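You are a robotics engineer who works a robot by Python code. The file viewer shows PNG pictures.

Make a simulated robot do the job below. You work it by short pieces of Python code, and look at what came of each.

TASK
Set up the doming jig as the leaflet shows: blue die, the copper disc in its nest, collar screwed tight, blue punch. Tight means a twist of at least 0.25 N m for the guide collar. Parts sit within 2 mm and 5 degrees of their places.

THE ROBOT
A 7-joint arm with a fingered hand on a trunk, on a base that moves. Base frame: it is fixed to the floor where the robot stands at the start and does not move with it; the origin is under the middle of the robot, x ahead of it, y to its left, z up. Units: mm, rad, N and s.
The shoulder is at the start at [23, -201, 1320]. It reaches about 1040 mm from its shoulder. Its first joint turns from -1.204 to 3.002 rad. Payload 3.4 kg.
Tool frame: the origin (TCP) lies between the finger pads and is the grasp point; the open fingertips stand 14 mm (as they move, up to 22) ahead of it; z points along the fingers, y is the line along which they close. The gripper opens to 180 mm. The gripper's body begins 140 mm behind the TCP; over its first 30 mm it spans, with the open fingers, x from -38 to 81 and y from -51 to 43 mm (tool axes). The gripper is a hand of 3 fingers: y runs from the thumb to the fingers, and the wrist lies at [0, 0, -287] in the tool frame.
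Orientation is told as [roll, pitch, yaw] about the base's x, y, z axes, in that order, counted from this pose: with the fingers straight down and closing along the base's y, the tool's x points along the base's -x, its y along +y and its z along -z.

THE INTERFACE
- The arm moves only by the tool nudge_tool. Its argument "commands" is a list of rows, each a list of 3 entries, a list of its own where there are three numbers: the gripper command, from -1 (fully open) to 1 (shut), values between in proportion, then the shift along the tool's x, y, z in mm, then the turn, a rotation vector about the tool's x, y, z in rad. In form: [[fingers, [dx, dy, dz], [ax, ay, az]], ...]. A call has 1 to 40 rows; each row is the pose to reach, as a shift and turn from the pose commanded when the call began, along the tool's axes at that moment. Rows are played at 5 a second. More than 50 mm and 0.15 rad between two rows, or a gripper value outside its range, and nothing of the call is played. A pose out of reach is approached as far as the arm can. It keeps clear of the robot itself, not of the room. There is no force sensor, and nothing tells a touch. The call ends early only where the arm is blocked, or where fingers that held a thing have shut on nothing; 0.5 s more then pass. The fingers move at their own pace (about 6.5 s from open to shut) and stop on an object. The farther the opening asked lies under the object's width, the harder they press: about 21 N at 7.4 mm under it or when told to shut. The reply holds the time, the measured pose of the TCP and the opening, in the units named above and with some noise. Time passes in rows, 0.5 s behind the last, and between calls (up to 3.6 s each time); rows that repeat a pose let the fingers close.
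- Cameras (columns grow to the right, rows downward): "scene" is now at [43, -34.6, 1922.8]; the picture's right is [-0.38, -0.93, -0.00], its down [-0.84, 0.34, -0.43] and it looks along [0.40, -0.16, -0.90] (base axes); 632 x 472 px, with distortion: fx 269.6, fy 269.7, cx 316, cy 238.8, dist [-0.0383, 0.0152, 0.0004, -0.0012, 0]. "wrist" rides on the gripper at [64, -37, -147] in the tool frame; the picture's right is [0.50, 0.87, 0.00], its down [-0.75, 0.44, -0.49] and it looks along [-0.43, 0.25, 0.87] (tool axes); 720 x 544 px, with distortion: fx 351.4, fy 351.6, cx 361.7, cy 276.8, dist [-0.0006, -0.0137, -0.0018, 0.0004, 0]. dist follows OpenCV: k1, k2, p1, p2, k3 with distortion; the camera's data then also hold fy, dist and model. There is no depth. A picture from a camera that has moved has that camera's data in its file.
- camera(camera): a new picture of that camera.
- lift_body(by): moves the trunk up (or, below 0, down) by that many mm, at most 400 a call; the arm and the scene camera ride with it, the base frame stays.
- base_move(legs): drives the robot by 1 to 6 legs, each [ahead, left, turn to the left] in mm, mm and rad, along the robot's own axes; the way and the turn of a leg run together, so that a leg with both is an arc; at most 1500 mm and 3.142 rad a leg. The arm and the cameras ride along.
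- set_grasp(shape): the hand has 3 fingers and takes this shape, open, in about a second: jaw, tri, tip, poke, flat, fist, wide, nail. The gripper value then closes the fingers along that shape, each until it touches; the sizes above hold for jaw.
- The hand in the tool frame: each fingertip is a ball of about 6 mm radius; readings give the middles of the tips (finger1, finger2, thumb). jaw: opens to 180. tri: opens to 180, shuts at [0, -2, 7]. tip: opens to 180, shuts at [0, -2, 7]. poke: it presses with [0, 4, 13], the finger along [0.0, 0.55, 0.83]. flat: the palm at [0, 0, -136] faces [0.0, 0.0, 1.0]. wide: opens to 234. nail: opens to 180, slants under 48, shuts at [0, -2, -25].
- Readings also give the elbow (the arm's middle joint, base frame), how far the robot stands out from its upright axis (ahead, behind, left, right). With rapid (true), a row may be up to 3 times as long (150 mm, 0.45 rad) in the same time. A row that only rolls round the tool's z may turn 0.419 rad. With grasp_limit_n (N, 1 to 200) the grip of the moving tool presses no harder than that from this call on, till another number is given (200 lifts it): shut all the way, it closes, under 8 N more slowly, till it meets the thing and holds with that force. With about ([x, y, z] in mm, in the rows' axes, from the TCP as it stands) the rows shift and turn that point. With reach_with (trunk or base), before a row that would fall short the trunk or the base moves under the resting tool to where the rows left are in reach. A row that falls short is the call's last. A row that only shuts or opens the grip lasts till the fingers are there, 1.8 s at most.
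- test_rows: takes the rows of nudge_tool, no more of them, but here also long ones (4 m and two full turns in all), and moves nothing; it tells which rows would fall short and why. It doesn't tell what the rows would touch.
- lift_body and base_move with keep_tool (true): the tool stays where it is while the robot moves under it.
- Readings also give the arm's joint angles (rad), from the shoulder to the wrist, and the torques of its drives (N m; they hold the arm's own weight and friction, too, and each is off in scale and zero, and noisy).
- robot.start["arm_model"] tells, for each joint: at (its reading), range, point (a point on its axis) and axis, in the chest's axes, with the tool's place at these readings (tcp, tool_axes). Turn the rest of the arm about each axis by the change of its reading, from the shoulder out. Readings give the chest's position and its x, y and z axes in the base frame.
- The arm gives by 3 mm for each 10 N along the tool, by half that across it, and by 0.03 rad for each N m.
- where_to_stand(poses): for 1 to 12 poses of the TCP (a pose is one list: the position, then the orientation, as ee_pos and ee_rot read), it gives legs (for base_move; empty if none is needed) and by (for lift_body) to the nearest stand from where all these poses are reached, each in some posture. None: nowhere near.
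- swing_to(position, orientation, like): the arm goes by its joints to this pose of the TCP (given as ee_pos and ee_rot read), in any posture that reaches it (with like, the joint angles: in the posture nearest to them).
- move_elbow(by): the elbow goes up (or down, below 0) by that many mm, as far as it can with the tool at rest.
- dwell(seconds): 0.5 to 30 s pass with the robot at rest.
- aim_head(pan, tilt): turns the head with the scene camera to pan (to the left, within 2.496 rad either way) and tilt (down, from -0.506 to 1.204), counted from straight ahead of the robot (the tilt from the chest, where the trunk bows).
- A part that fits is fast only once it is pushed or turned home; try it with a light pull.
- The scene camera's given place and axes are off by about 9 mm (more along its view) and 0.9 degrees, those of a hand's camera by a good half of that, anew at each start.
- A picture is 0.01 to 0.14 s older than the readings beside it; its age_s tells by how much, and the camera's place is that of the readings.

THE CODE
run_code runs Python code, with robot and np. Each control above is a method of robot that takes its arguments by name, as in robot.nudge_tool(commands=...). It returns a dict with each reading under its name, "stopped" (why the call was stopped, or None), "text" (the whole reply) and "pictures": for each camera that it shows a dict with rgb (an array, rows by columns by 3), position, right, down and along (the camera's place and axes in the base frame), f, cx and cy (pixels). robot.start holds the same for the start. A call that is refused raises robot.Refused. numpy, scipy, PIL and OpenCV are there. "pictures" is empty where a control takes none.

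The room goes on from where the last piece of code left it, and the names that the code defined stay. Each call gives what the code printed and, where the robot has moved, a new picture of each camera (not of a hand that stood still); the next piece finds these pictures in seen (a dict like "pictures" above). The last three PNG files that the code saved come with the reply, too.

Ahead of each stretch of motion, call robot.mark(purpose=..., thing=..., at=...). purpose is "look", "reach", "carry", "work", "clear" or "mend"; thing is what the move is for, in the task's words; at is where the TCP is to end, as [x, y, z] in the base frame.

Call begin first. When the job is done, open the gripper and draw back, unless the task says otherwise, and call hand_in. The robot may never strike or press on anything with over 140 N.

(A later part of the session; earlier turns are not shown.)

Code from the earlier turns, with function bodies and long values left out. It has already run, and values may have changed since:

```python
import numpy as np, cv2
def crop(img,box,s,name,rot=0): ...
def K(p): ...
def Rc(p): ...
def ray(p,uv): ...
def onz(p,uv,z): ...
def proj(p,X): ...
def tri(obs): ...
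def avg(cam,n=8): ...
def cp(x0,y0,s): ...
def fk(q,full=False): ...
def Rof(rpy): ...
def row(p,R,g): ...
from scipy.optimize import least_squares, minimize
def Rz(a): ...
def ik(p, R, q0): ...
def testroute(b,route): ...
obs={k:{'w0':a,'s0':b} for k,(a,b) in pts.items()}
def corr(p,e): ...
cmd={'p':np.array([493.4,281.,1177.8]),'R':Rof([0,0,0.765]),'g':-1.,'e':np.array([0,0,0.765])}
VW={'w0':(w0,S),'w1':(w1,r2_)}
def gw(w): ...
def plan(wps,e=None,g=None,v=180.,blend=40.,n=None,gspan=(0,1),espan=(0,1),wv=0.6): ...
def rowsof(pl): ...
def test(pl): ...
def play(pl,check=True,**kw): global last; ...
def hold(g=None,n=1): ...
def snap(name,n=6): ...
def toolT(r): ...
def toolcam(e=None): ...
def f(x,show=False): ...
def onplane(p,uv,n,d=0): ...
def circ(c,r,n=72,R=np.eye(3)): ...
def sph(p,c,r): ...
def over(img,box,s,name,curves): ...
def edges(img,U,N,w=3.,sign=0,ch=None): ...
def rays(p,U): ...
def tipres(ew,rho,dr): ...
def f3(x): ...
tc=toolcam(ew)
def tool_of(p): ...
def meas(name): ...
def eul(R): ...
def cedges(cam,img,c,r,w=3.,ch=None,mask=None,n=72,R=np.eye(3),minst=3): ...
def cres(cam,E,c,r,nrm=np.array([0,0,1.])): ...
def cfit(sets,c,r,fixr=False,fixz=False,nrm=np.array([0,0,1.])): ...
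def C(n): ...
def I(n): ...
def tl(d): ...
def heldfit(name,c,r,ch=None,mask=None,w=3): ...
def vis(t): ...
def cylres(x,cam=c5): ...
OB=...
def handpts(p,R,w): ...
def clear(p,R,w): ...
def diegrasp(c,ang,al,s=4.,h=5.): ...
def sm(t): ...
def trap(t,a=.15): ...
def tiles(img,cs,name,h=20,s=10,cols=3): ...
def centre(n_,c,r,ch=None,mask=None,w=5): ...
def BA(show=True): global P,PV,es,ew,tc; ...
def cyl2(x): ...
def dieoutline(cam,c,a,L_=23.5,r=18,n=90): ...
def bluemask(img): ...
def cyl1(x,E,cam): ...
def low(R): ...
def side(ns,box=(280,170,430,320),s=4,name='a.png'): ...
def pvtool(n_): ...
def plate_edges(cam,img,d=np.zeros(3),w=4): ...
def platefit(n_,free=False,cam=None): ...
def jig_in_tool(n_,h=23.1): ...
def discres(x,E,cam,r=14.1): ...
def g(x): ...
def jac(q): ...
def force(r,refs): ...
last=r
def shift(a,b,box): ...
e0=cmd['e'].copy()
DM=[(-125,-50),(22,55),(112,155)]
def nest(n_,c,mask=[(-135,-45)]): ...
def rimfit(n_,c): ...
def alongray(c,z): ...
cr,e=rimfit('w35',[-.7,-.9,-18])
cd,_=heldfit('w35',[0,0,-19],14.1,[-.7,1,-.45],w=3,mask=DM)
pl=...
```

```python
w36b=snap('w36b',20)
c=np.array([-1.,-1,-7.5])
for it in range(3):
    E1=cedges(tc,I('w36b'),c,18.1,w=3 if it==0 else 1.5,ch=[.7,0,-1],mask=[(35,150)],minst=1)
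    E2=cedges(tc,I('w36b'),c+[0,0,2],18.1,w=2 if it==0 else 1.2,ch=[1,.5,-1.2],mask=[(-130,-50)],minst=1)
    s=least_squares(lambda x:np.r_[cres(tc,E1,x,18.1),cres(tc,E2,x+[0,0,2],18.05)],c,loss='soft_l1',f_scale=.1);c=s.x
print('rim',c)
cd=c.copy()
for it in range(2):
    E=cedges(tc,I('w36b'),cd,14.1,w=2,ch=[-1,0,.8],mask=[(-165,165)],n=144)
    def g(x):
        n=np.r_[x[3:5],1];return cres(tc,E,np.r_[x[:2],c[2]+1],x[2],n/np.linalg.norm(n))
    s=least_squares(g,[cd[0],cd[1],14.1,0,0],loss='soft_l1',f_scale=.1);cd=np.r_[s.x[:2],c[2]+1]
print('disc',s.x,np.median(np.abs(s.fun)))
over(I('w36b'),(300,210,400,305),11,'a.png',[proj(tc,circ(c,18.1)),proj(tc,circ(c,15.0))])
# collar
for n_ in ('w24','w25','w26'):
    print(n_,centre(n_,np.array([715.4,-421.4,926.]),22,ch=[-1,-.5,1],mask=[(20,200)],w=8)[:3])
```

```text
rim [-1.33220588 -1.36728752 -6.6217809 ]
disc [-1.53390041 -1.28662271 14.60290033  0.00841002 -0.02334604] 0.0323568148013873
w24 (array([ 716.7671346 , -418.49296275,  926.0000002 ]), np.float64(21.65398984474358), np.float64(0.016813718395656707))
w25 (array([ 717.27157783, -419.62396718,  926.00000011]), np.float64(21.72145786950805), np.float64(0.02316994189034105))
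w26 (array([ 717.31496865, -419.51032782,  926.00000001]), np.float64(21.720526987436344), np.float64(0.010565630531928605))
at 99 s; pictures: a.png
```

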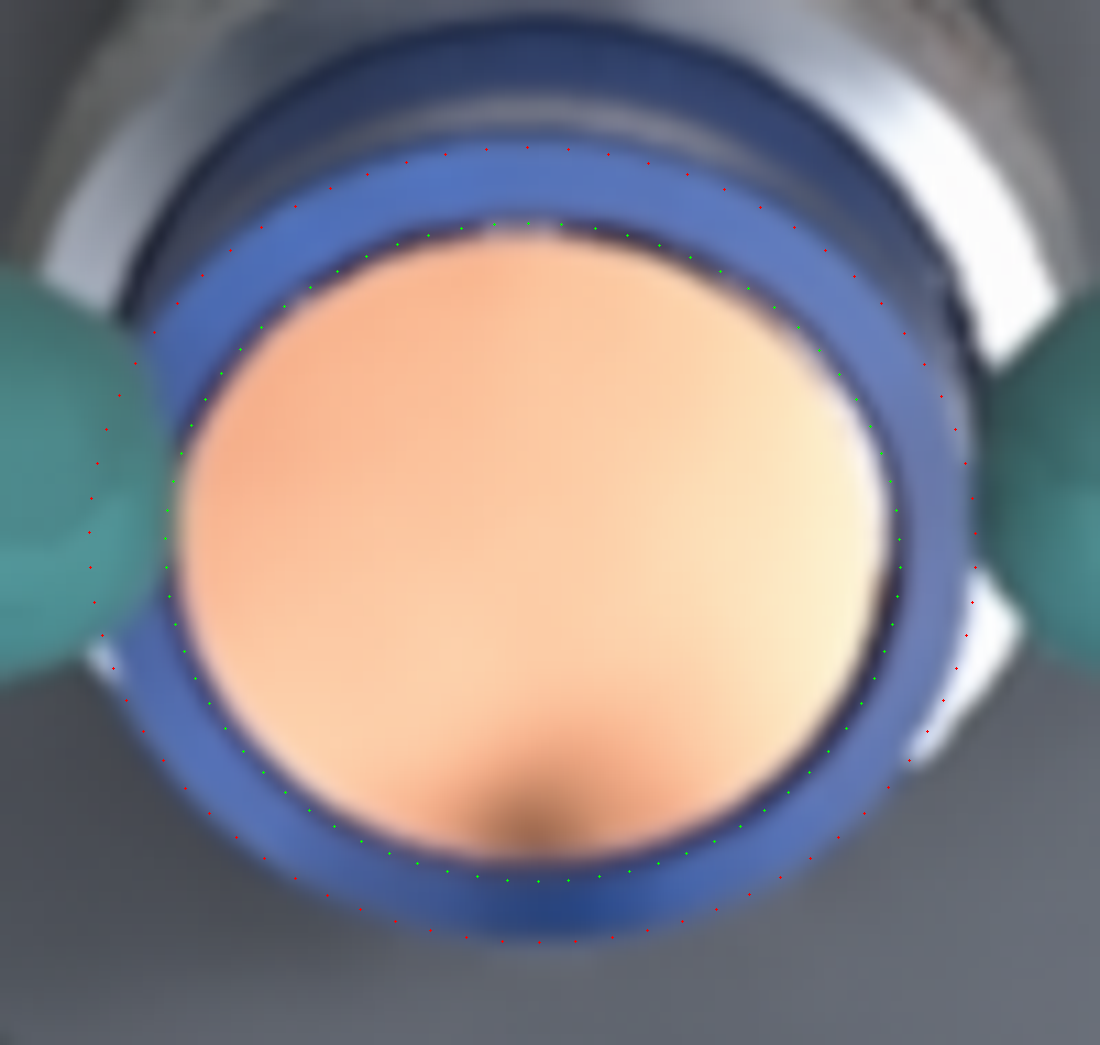

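```python
for n_ in ('w26','w25'):
    c=centre(n_,np.array([717.3,-419.5,926.]),21.7,ch=[-1,-.5,1],mask=[(20,200)],w=4)[0];print(tri([(C(n_),proj(C(n_),c)[0]),(PV['w0'],obs['collar']['w0'])]))
f26=cp(505,0,5);c26=C('w26')
Etop=centre('w26',np.array([717.3,-419.5,926.]),21.7,ch=[-1,-.5,1],mask=[(20,200)],w=4)[3]
Esh=np.array([f26(*u) for u in [(272,10),(232,110),(205,230),(207,360),(240,470),(300,545),(380,587),(470,597),(570,578),(650,545)]])
Ebo=np.array([f26(*u) for u in [(160,10),(115,90),(82,200),(72,300),(85,400),(125,480),(180,530)]])
Ebore=np.array([f26(*u) for u in [(610,20),(550,130),(523,240),(545,345),(600,405),(680,420),(780,392),(880,315),(950,200),(975,90)]])
for zt in (924,926,928):
    def g(x): return np.r_[cres(c26,Etop,[x[0],x[1],zt],x[2]),cres(c26,Esh,[x[0],x[1],x[3]],x[4]),cres(c26,Ebo,[x[0],x[1],x[5]],x[4]),cres(c26,Ebore,[x[0],x[1],zt],x[6])]
    s=least_squares(g,[717,-420,21.7,905,29,882,15]);print(zt,s.x.round(1),np.abs(s.fun).max().round(2))
x=least_squares(lambda x:np.r_[cres(c26,Etop,[x[0],x[1],926],x[2]),cres(c26,Esh,[x[0],x[1],x[3]],x[4]),cres(c26,Ebo,[x[0],x[1],x[5]],x[4])],[717,-420,21.7,905,29,882]).x
def colcurves(cam,x): return [proj(cam,circ([x[0],x[1],926],x[2])),proj(cam,circ([x[0],x[1],x[3]],x[4])),proj(cam,circ([x[0],x[1],x[5]],x[4]))]
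over(I('w13'),(630,220,720,360),7,'a.png',colcurves(PV['w13'],x));over(I('w0'),(105,260,185,330),12,'b.png',colcurves(PV['w0'],x))
print([l for l in last['text'].split('\n') if 'allow' in l])
```

```text
(array([ 717.85718222, -421.46908709,  924.03934231]), [array([ 1.8, -0.5]), array([ 0.4, -0.1])])
(array([ 717.82866796, -421.53224453,  924.1195474 ]), [array([ 1.6, -0.5]), array([ 0.4, -0.1])])
924 [ 717.5 -421.    22.   905.3   29.   880.    15.3] 0.43
926 [ 717.2 -419.6   21.7  907.6   28.6  882.6   15.1] 0.42
928 [ 716.9 -418.2   21.3  909.8   28.2  885.2   14.9] 0.42
["joints allow a turn about the tool's z of: [2.967, -3.491]"]
at 99 s; pictures: a.png, b.png
```

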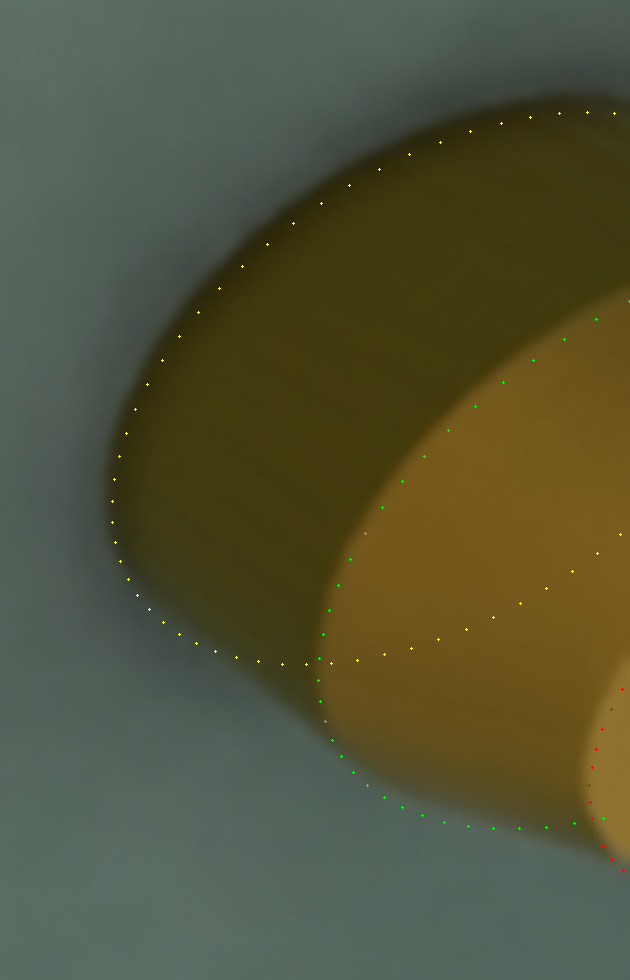

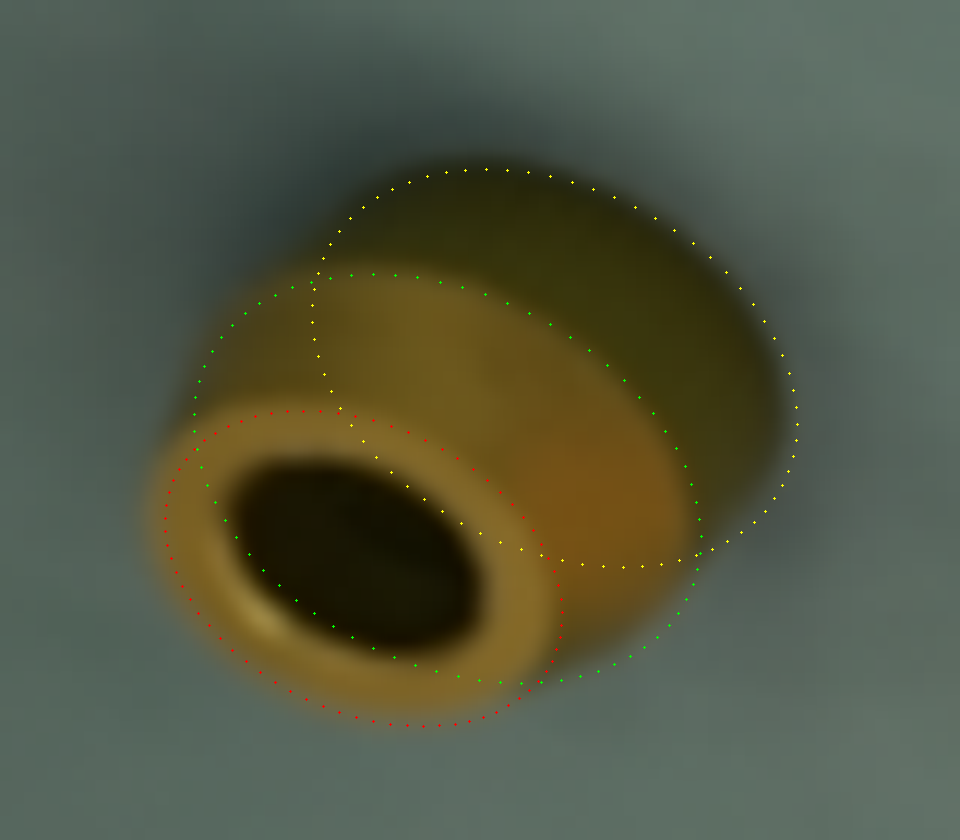

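```python
LC=np.array([717.5,-420.5,925.])
robot.mark(purpose='reach',thing='guide collar',at=[717.5,-420.5,900.])
play(plan([cmd['p']+[0,0,45],[624,165,990]],e=2.4,n=5,blend=25))
last=robot.set_grasp(shape='jaw');cmd['g']=-1.;print(last['fingertips'],last['stopped'])
off=np.array([0.4,-0.4,0.3])
pl=plan([np.array([LC[0],LC[1],992])-off,np.array([LC[0],LC[1],942])-off],e=3.7,g=gw(72),n=22,gspan=(0,.01),blend=70,espan=(0,.9))
play(pl,grasp_limit_n=18);w37=snap('w37')
c,r_,e,E=centre('w37',LC,21.8,ch=[-1,-.5,1],w=5);t,R=meas('w37');print(c,r_,e,R.T@(c-t),eul(R))
crop(I('w37'),(260,150,450,340),6,'a.png')
```

```text
t 100.0 pos [623.7, 166.4, 991.2] rot [-0.002, -0.005, 2.398] d [-0.3  1.4  1.2] w 33.9 
 tips [[20.2, 11.5, -25.1], [-19.9, 11.0, -24.3], [-0.3, -23.4, -25.4]] 
 q [-0.433, 2.267, -0.229, 1.881, -0.995, 0.761, 0.079] 
 tau [13.44, 14.59, 6.54, -1.61, 0.59, 0.03, -0.05] elbow [489.6, -57.3, 1525.5] chest [40.5, 193.3, 1321.3]
[[81.5, 48.1, 6.6], [-82.8, 47.7, 7.2], [0.7, -93.8, 8.3]] None
t 105.8 pos [719.6, -422.9, 941.1] rot [0.0, 0.0, -2.58] d [ 2.5 -2.8 -0.6] w 71.8 
 tips [[37.1, 20.6, 6.8], [-36.8, 21.0, 7.2], [0.3, -42.4, 7.3]] 
 q [0.867, 1.784, -1.962, 0.602, -0.518, 1.169, -2.812] 
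 tau [0.1, 18.57, 3.72, -5.29, 0.88, -0.04, -0.09] elbow [417.4, -242.2, 1345.2] chest [41.6, 189.9, 1321.9]
[ 717.90927719 -421.01468937  925.00000004] 21.979659928974307 0.04614527599507667 [-0.0565163  -3.13394036 16.51016084] [-0.00045252  0.00095312 -2.58172997]
at 106 s; pictures: scene, wrist, a.png
```

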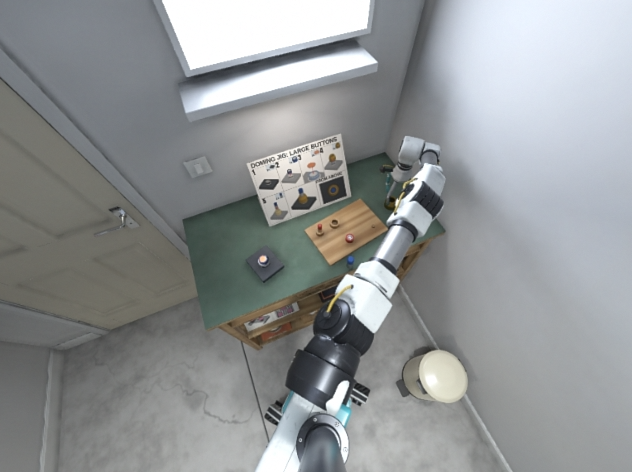

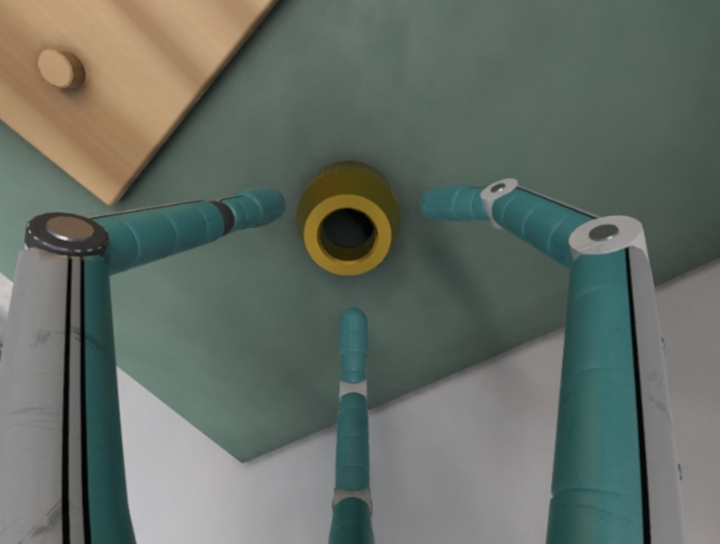

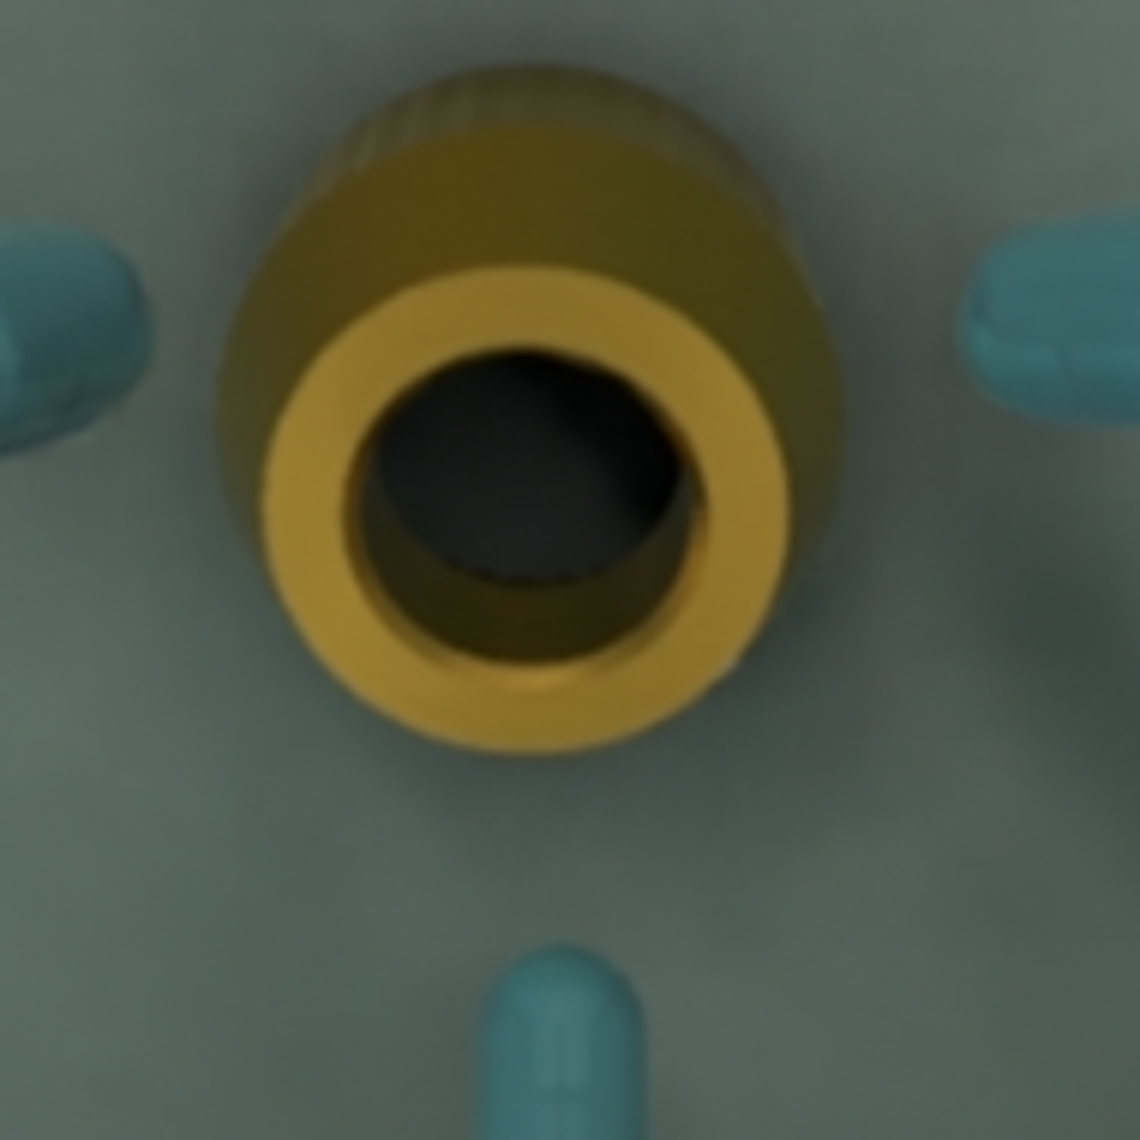

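```python
pl=plan([tl([0,-3.1,14]),tl([0,-3.1,41])],n=6,blend=8)
pl+=[(pl[-1][0],pl[-1][1],1.)]*4
play(pl,grasp_limit_n=18);w38=snap('w38')
def colfit(n_,c,tilt=True,w=5):
    c=np.array(c,float);n=np.array([0,0,1.])
    for it in range(3):
        E=cedges(tc,I(n_),c,21.95,w=w if it==0 else 1.5,ch=[-1,-.5,1],n=144,mask=[(-255,75)])
        def g(x):
            n=np.r_[x[3:5],1];return np.r_[cres(tc,E,x[:3],21.95,n/np.linalg.norm(n)),x[3:5]*(0 if tilt else 1000)]
        s=least_squares(g,np.r_[c,0,0],loss='soft_l1',f_scale=.05);c=s.x[:3]
    return c.round(2),s.x[3:5].round(3),np.median(np.abs(s.fun)).round(3)
print(colfit('w37',[0,-3,16.5]),colfit('w38',[0,0,-24.5]))
crop(I('w38'),(250,160,460,360),5.5,'a.png')
```

```text
t 109.5 pos [717.3, -420.7, 899.4] rot [0.0, 0.0, -2.58] d [ 1.8 -3.2 -1.3] w 53.1 
 tips [[26.4, 15.5, 6.6], [-28.7, 15.8, 7.1], [0.0, -32.6, 5.9]] 
 q [0.904, 1.723, -2.155, 0.595, -0.354, 1.094, -2.859] 
 tau [0.32, 19.32, 2.89, -5.7, 0.86, -0.32, -0.03] elbow [428.2, -238.2, 1326.1] chest [41.7, 190.0, 1321.9]
(array([ 0.12, -3.21, 15.98]), array([ 0.006, -0.006]), np.float64(0.028)) (array([  0.2 ,   0.04, -25.65]), array([ 0.003, -0.003]), np.float64(0.025))
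at 109 s; pictures: scene, wrist, a.png
```

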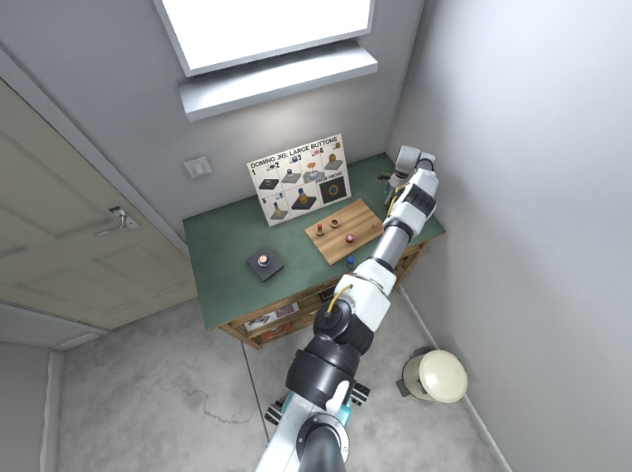

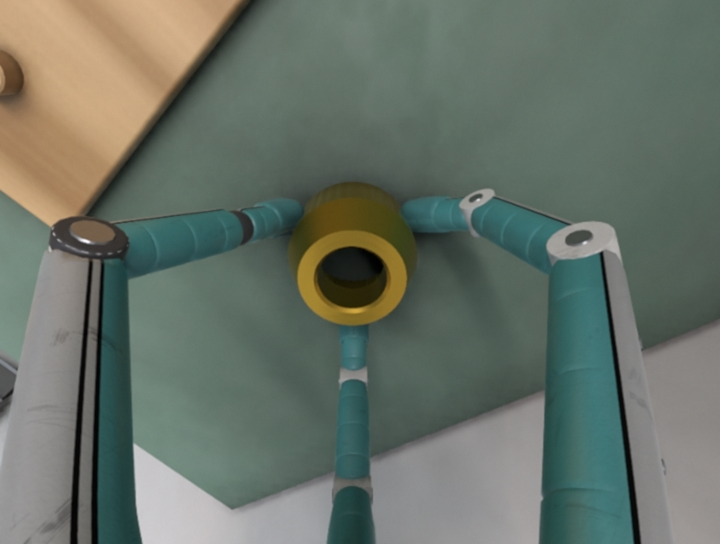

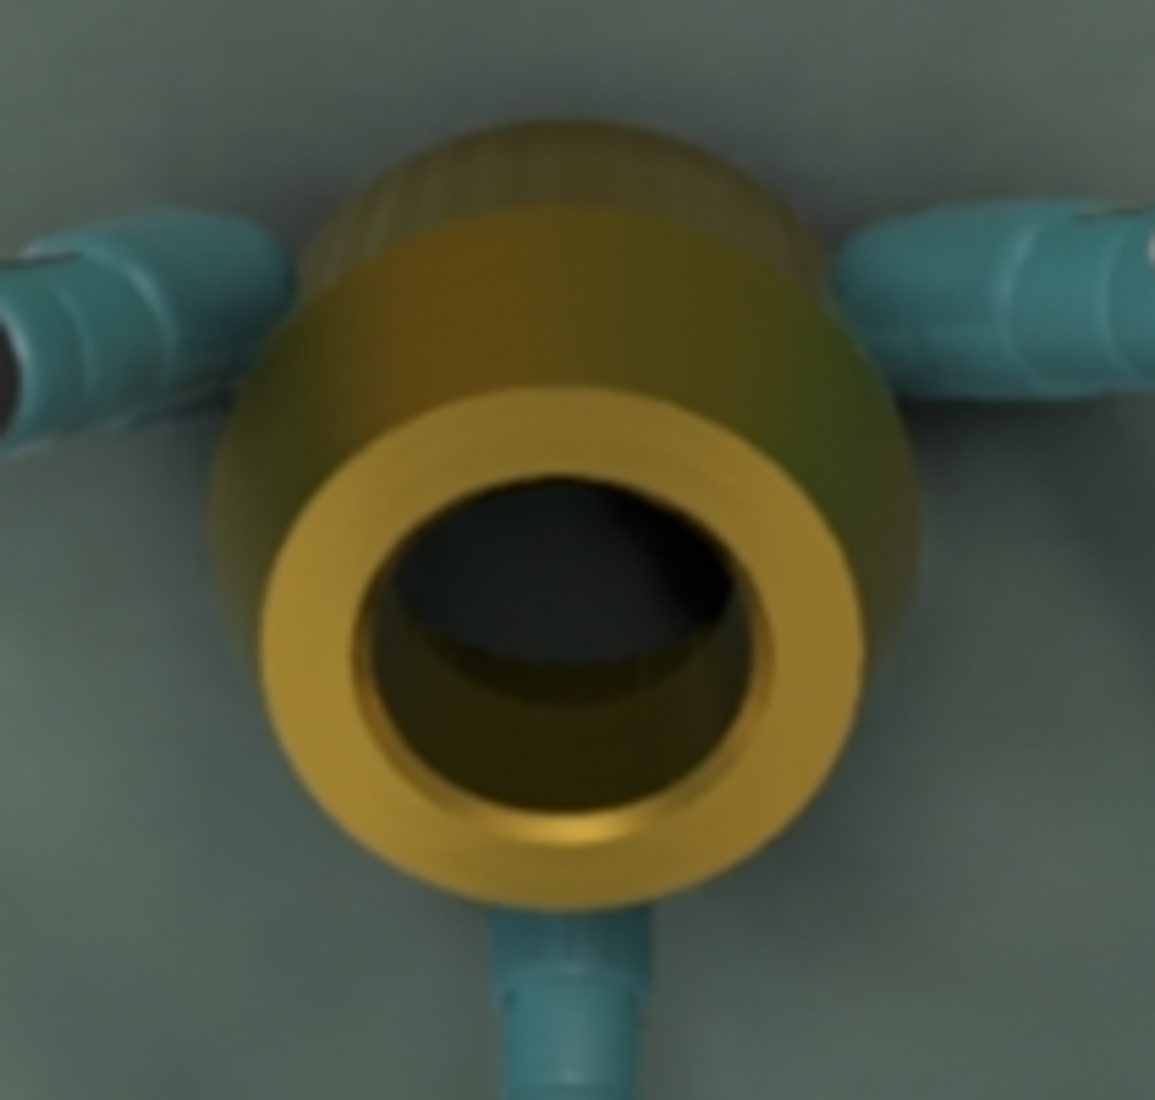

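```python
robot.mark(purpose='carry',thing='guide collar',at=[616.,215.7,940.])
play(plan([cmd['p']+[0,0,20]],n=3));w39=snap('w39');print(colfit('w39',[0,0,-24.5]))
off=np.array([0.5,0,0.3]);p0=cmd['p']
plc=plan([[p0[0]-5,p0[1]+10,985],[650,-150,995],np.array([616.2,215.8,995])-off,np.array([616.2,215.8,962])-off],e=5.2,v=170,blend=60,espan=(.12,.95))
print(len(plc),test(plc),[min(clear(p,Rof(e),58).values(),default=99) for p,e,g in plc])
```

```text
t 110.8 pos [716.9, -421.3, 919.1] rot [0.0, 0.0, -2.58] d [ 1.4 -3.8 -1.6] w 53.1 
 tips [[26.4, 15.5, 6.6], [-28.7, 15.8, 7.1], [0.0, -32.6, 5.9]] 
 q [0.88, 1.768, -2.032, 0.625, -0.464, 1.121, -2.82] 
 tau [-0.25, 20.39, 4.48, -5.4, 0.96, -0.02, -0.06] elbow [423.2, -241.2, 1340.1] chest [41.2, 189.0, 1321.5]
(array([  0.13,   0.48, -25.45]), array([ 0.004, -0.011]), np.float64(0.016))
27 every row is in reach
fingertips at the last pose, as now bent (base frame): [[618.0, 247.0, 954.0], [644.0, 199.0, 954.0], [588.0, 201.0, 955.0]] [-5.0, -5.8, 1.1, 18.4, 99, 99, 99, 99, 99, 99, 99, 99, 99, 24.9, 25.9, 27.9, 99, 99, 99, 99, 99, 99, 99, 99, 99, 99, 99]
at 111 s; pictures: scene, wrist
```

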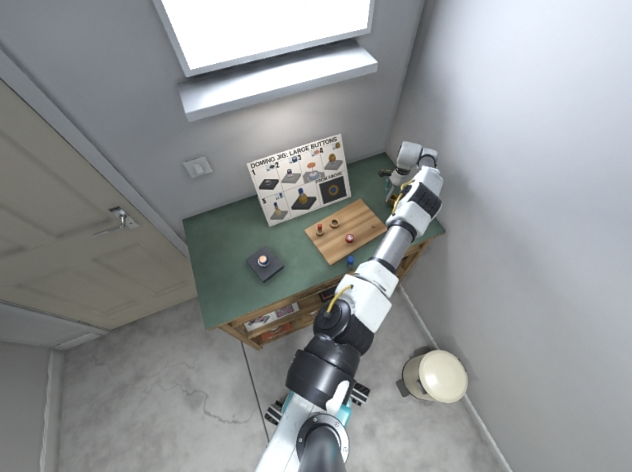

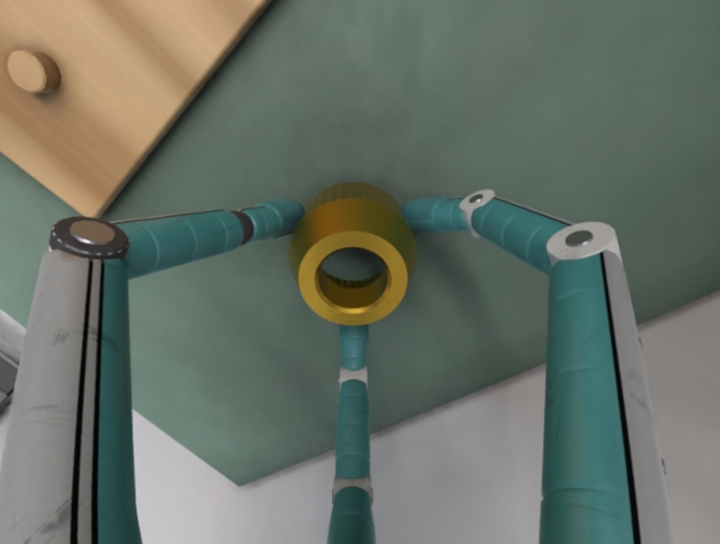

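```python
OB.pop('collar');OB.pop('disc')
play(plc);w40=snap('w40');print(colfit('w40',[0,0,-24.5]),jig_in_tool('w40'));print([l for l in last['text'].split('\n') if 'allow' in l])
over(I('w40'),(170,40,540,360),3.2,'a.png',plate_edges(C('w40'),I('w40')))
```

```text
t 116.8 pos [615.7, 214.2, 961.7] rot [0.002, 0.001, -1.083] d [ 0.  -1.6  0. ] w 53.3 
 tips [[27.0, 17.4, 7.1], [-28.4, 17.1, 7.4], [0.0, -32.6, 5.9]] 
 q [0.648, 1.265, -0.634, 1.824, -1.806, 1.656, -2.438] 
 tau [15.38, 13.23, 11.49, 3.94, 1.21, -0.06, 0.02] elbow [510.1, -124.2, 1227.3] chest [41.8, 192.8, 1320.2]
(array([  0.48,   0.43, -26.38]), array([ 0.003, -0.014]), np.float64(0.034)) (array([ 2.3 ,  0.36, 34.91]), array([616.653, 217.757, 902.62 ,   0.385]), np.float64(0.11), [10, 12, 6, 37])
["joints allow a turn about the tool's z of: [5.585, -0.524]"]
at 117 s; pictures: scene, wrist, a.png
```

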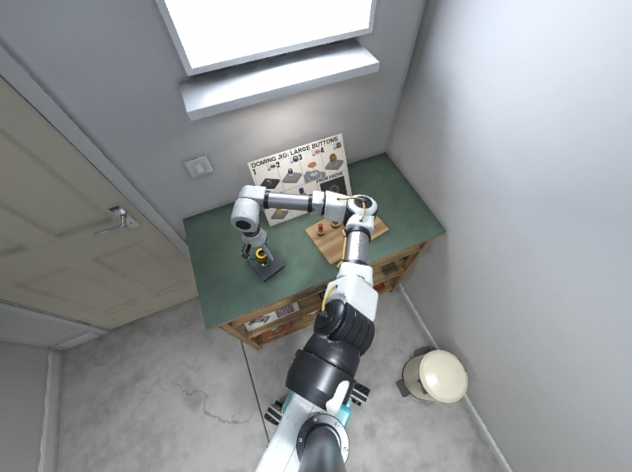

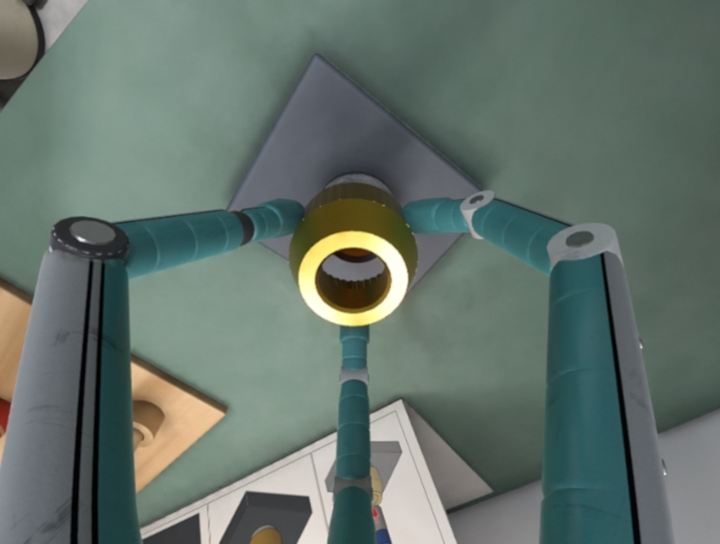

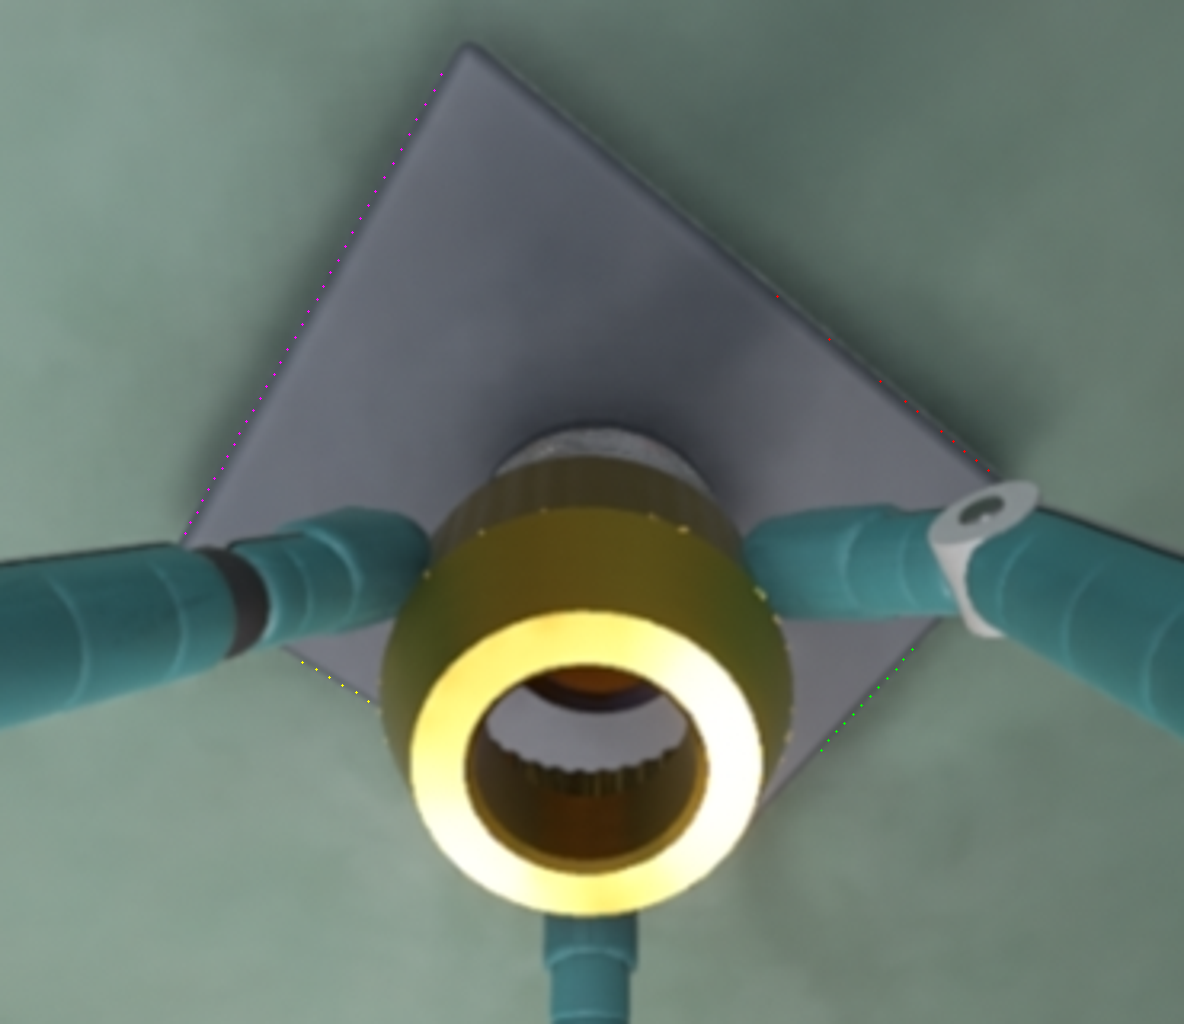

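```python
play(plan([tl([1.8,.4,5]),tl([1.8,.4,15])],n=5,blend=3));w41=snap('w41');print(colfit('w41',[0,0,-25.5]),jig_in_tool('w41'))
over(I('w41'),(170,40,540,360),3.2,'a.png',plate_edges(C('w41'),I('w41')))
```

```text
t 118.4 pos [616.7, 218.0, 947.4] rot [0.002, 0.001, -1.083] d [1.5 0.4 0.7] w 53.3 
 tips [[27.0, 17.4, 7.1], [-28.4, 17.1, 7.4], [0.0, -32.6, 5.9]] 
 q [0.635, 1.251, -0.646, 1.812, -1.826, 1.635, -2.442] 
 tau [14.63, 13.63, 11.38, 3.98, 1.18, -0.15, -0.12] elbow [513.7, -119.8, 1220.9] chest [41.8, 192.7, 1320.2]
(array([  0.54,   0.38, -26.49]), array([ 0.001, -0.013]), np.float64(0.034)) (array([-0.16, -1.48, 21.13]), array([615.304, 217.012, 903.412,   0.381]), np.float64(0.1), [6, 20, 10, 34])
at 118 s; pictures: scene, wrist, a.png
```

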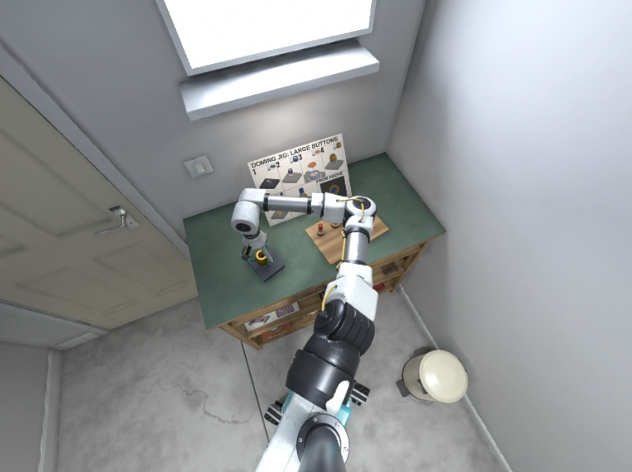

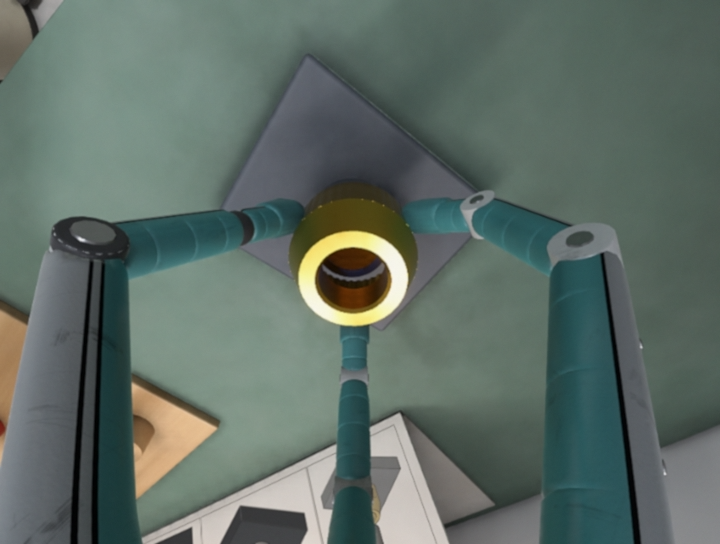

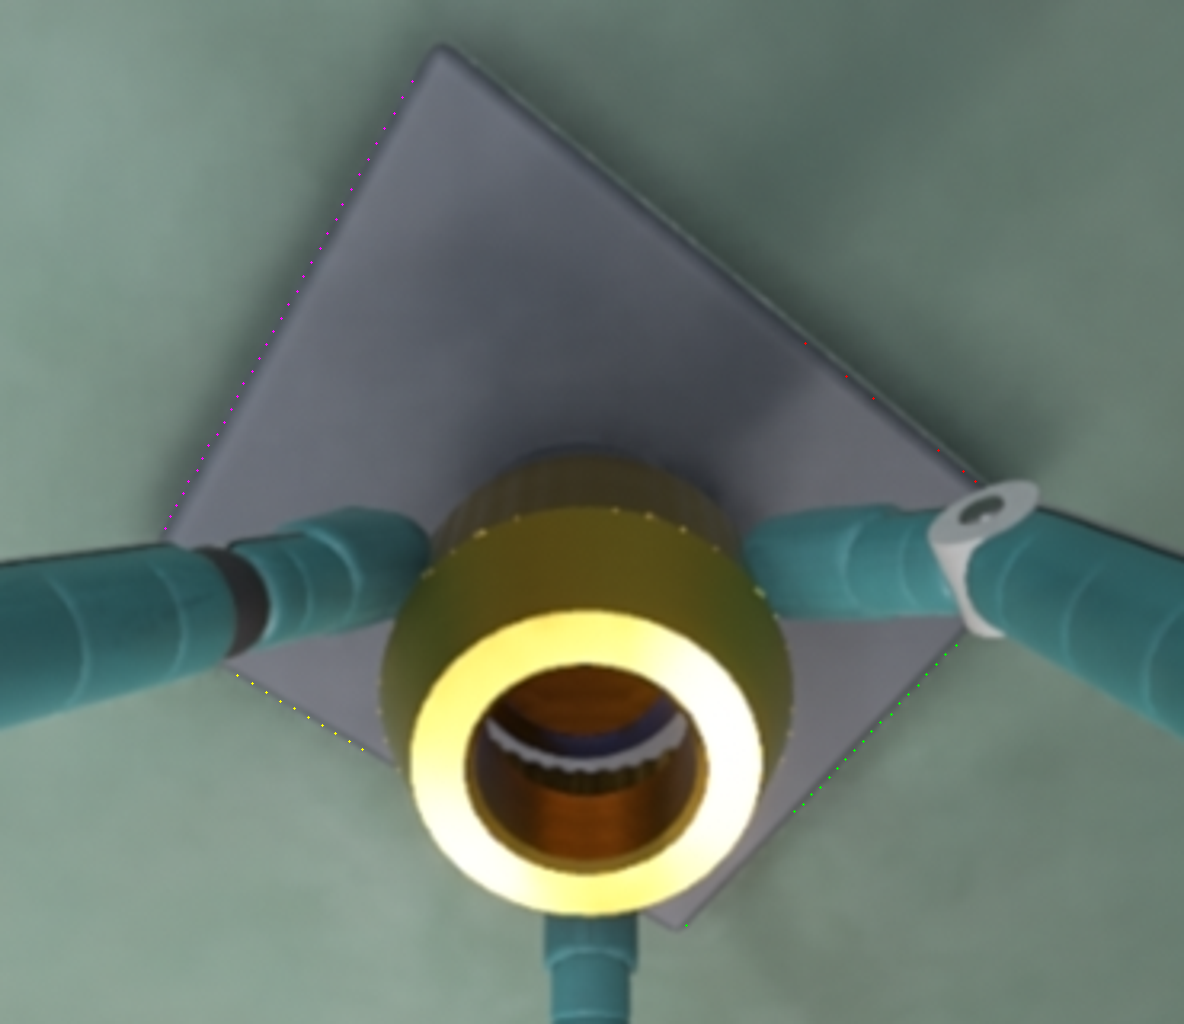

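```python
REF=[VW['w40'][1],VW['w41'][1]];e0=cmd['e'].copy()
play([(tl(d),e0,1.) for d in [(-.35,-1.1,.3),(-.4,-1.25,1.5),(-.4,-1.25,3.5),(-.4,-1.25,5.5),(-.4,-1.25,7.5)]]);w42=snap('w42')
print(colfit('w42',[0,0,-25.5]),jig_in_tool('w42'),force(last,REF))
side(['w41','w42'],(275,165,435,345),3.7)
```

```text
t 119.8 pos [615.6, 215.7, 940.0] rot [0.002, 0.001, -1.083] d [ 1.3 -0.9  0.8] w 52.8 
 tips [[27.0, 17.4, 7.1], [-28.4, 17.1, 7.4], [0.0, -32.6, 5.9]] 
 q [0.62, 1.255, -0.649, 1.813, -1.829, 1.616, -2.44] 
 tau [14.8, 13.4, 11.43, 4.01, 1.09, -0.14, 0.0] elbow [506.6, -123.6, 1221.3] chest [41.8, 192.7, 1320.2]
(array([  0.53,   0.3 , -26.43]), array([ 0.002, -0.01 ]), np.float64(0.03)) (array([ 0.08,  0.89, 13.98]), array([613.829, 216.327, 902.497,   0.382]), np.float64(0.08), [0, 34, 15, 32]) [ 0.1 -0.2 -0.4]
at 120 s; pictures: scene, wrist, a.png
```

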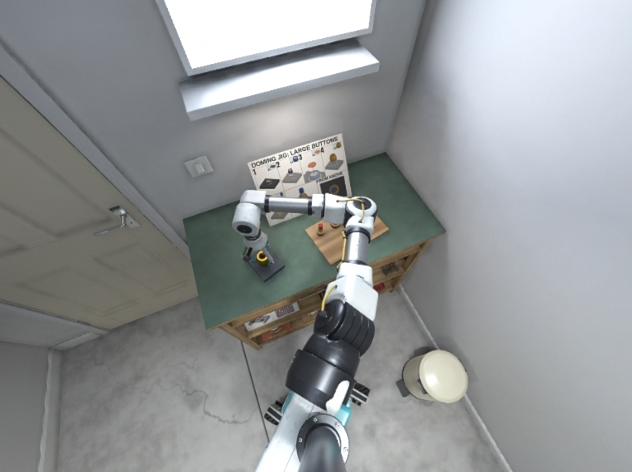

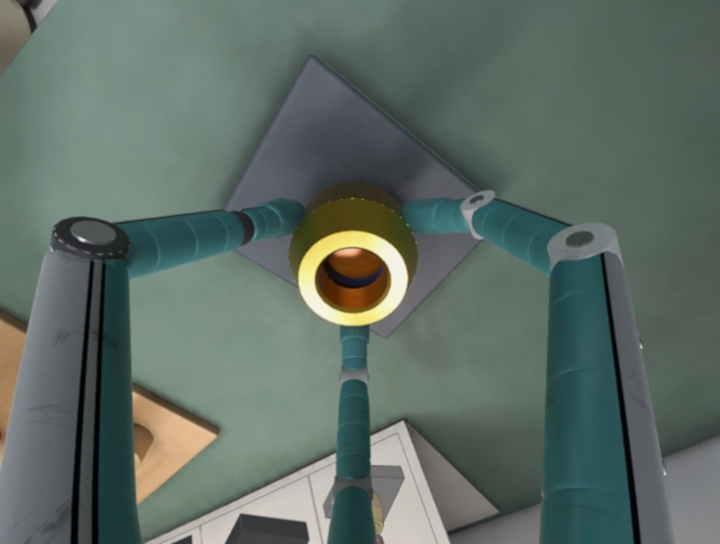

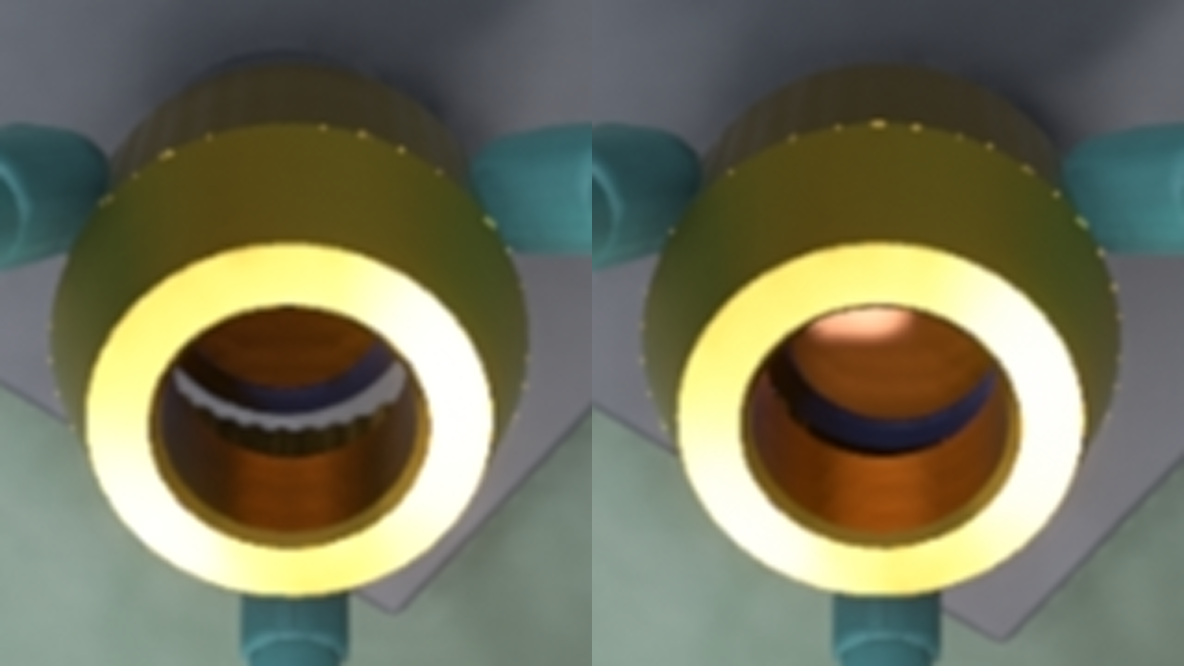

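```python
REF.append(VW['w42'][1])
play([(tl(d),e0,1.) for d in [(0,.3,1.5),(0,.4,3),(0,.4,4.5)]]);w43=snap('w43')
print(colfit('w43',[0,0,-25.5]),jig_in_tool('w43'),force(last,REF))
side(['w42','w43'],(275,165,435,345),3.7)
```

```text
t 120.7 pos [615.6, 215.9, 935.3] rot [0.003, 0.001, -1.083] d [ 1.  -0.9  0.6] w 53.2 
 tips [[27.0, 17.4, 7.1], [-28.4, 17.1, 7.4], [0.0, -31.3, 6.2]] 
 q [0.614, 1.253, -0.653, 1.81, -1.834, 1.607, -2.44] 
 tau [14.03, 13.77, 10.11, 4.12, 1.2, 0.45, 0.03] elbow [507.5, -122.9, 1221.6] chest [41.6, 192.9, 1320.2]
(array([  0.7 ,   0.59, -26.57]), array([-0.002, -0.011]), np.float64(0.031)) (array([-0.05,  0.32,  9.77]), array([616.13 , 217.39 , 902.496,   0.382]), np.float64(0.1), [0, 35, 16, 32]) [ 0.9  1.8 -1.3]
at 121 s; pictures: scene, wrist, a.png
```

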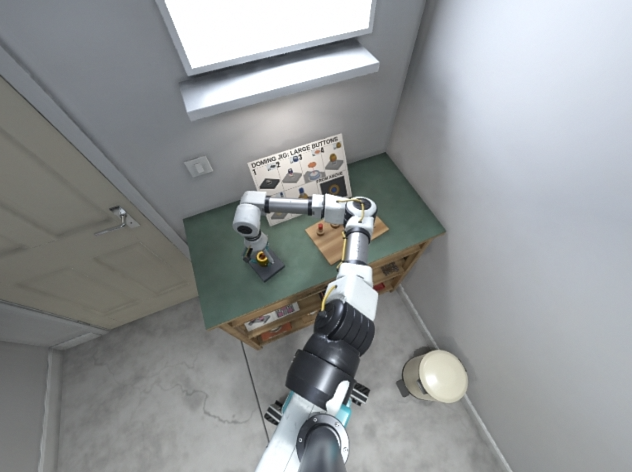

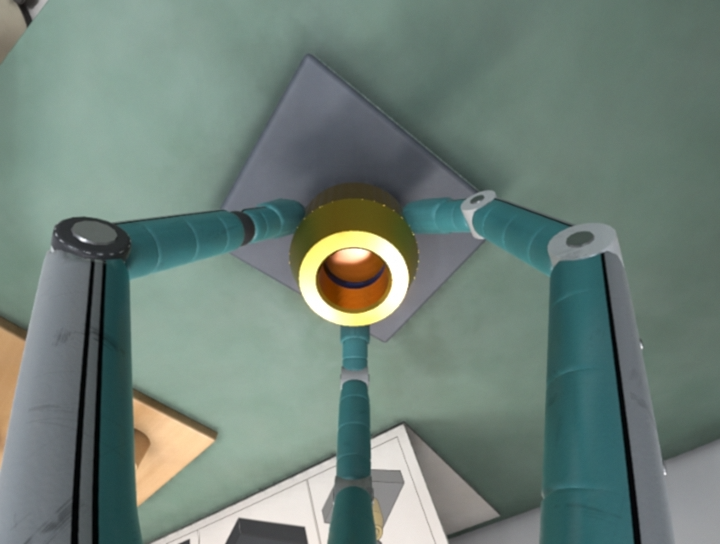

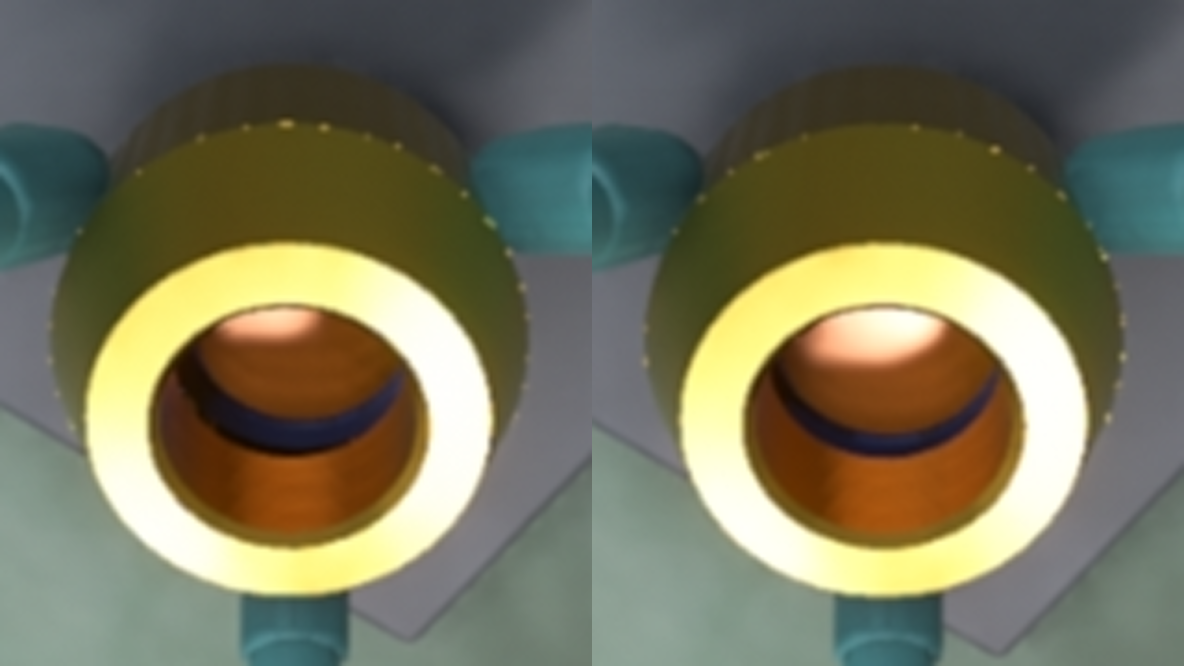

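```python
play([(tl(d),e0,1.) for d in [(.1,.2,1.2),(.1,.2,2.5)]]);w44=snap('w44')
print(colfit('w44',[0,0,-25.5]),jig_in_tool('w44'),force(last,REF))
side(['w43','w44'],(275,165,435,345),3.7)
```

```text
t 121.3 pos [615.6, 216.0, 935.0] rot [0.003, 0.001, -1.083] d [ 0.8 -1.   2.8] w 53.2 
 tips [[27.0, 17.4, 7.1], [-28.4, 17.1, 7.4], [0.0, -31.3, 6.2]] 
 q [0.614, 1.251, -0.654, 1.808, -1.836, 1.609, -2.44] 
 tau [13.19, 11.86, 8.72, 3.94, 1.13, -0.18, -0.11] elbow [509.1, -124.4, 1218.8] chest [41.4, 192.6, 1320.2]
(array([  0.49,   0.53, -26.78]), array([-0.  , -0.01]), np.float64(0.032)) (array([-0.14,  0.28,  9.47]), array([616.109, 217.417, 902.432,   0.381]), np.float64(0.08), [0, 34, 16, 32]) [-1.1  0.7 -5.9]
at 121 s; pictures: scene, wrist, a.png
```

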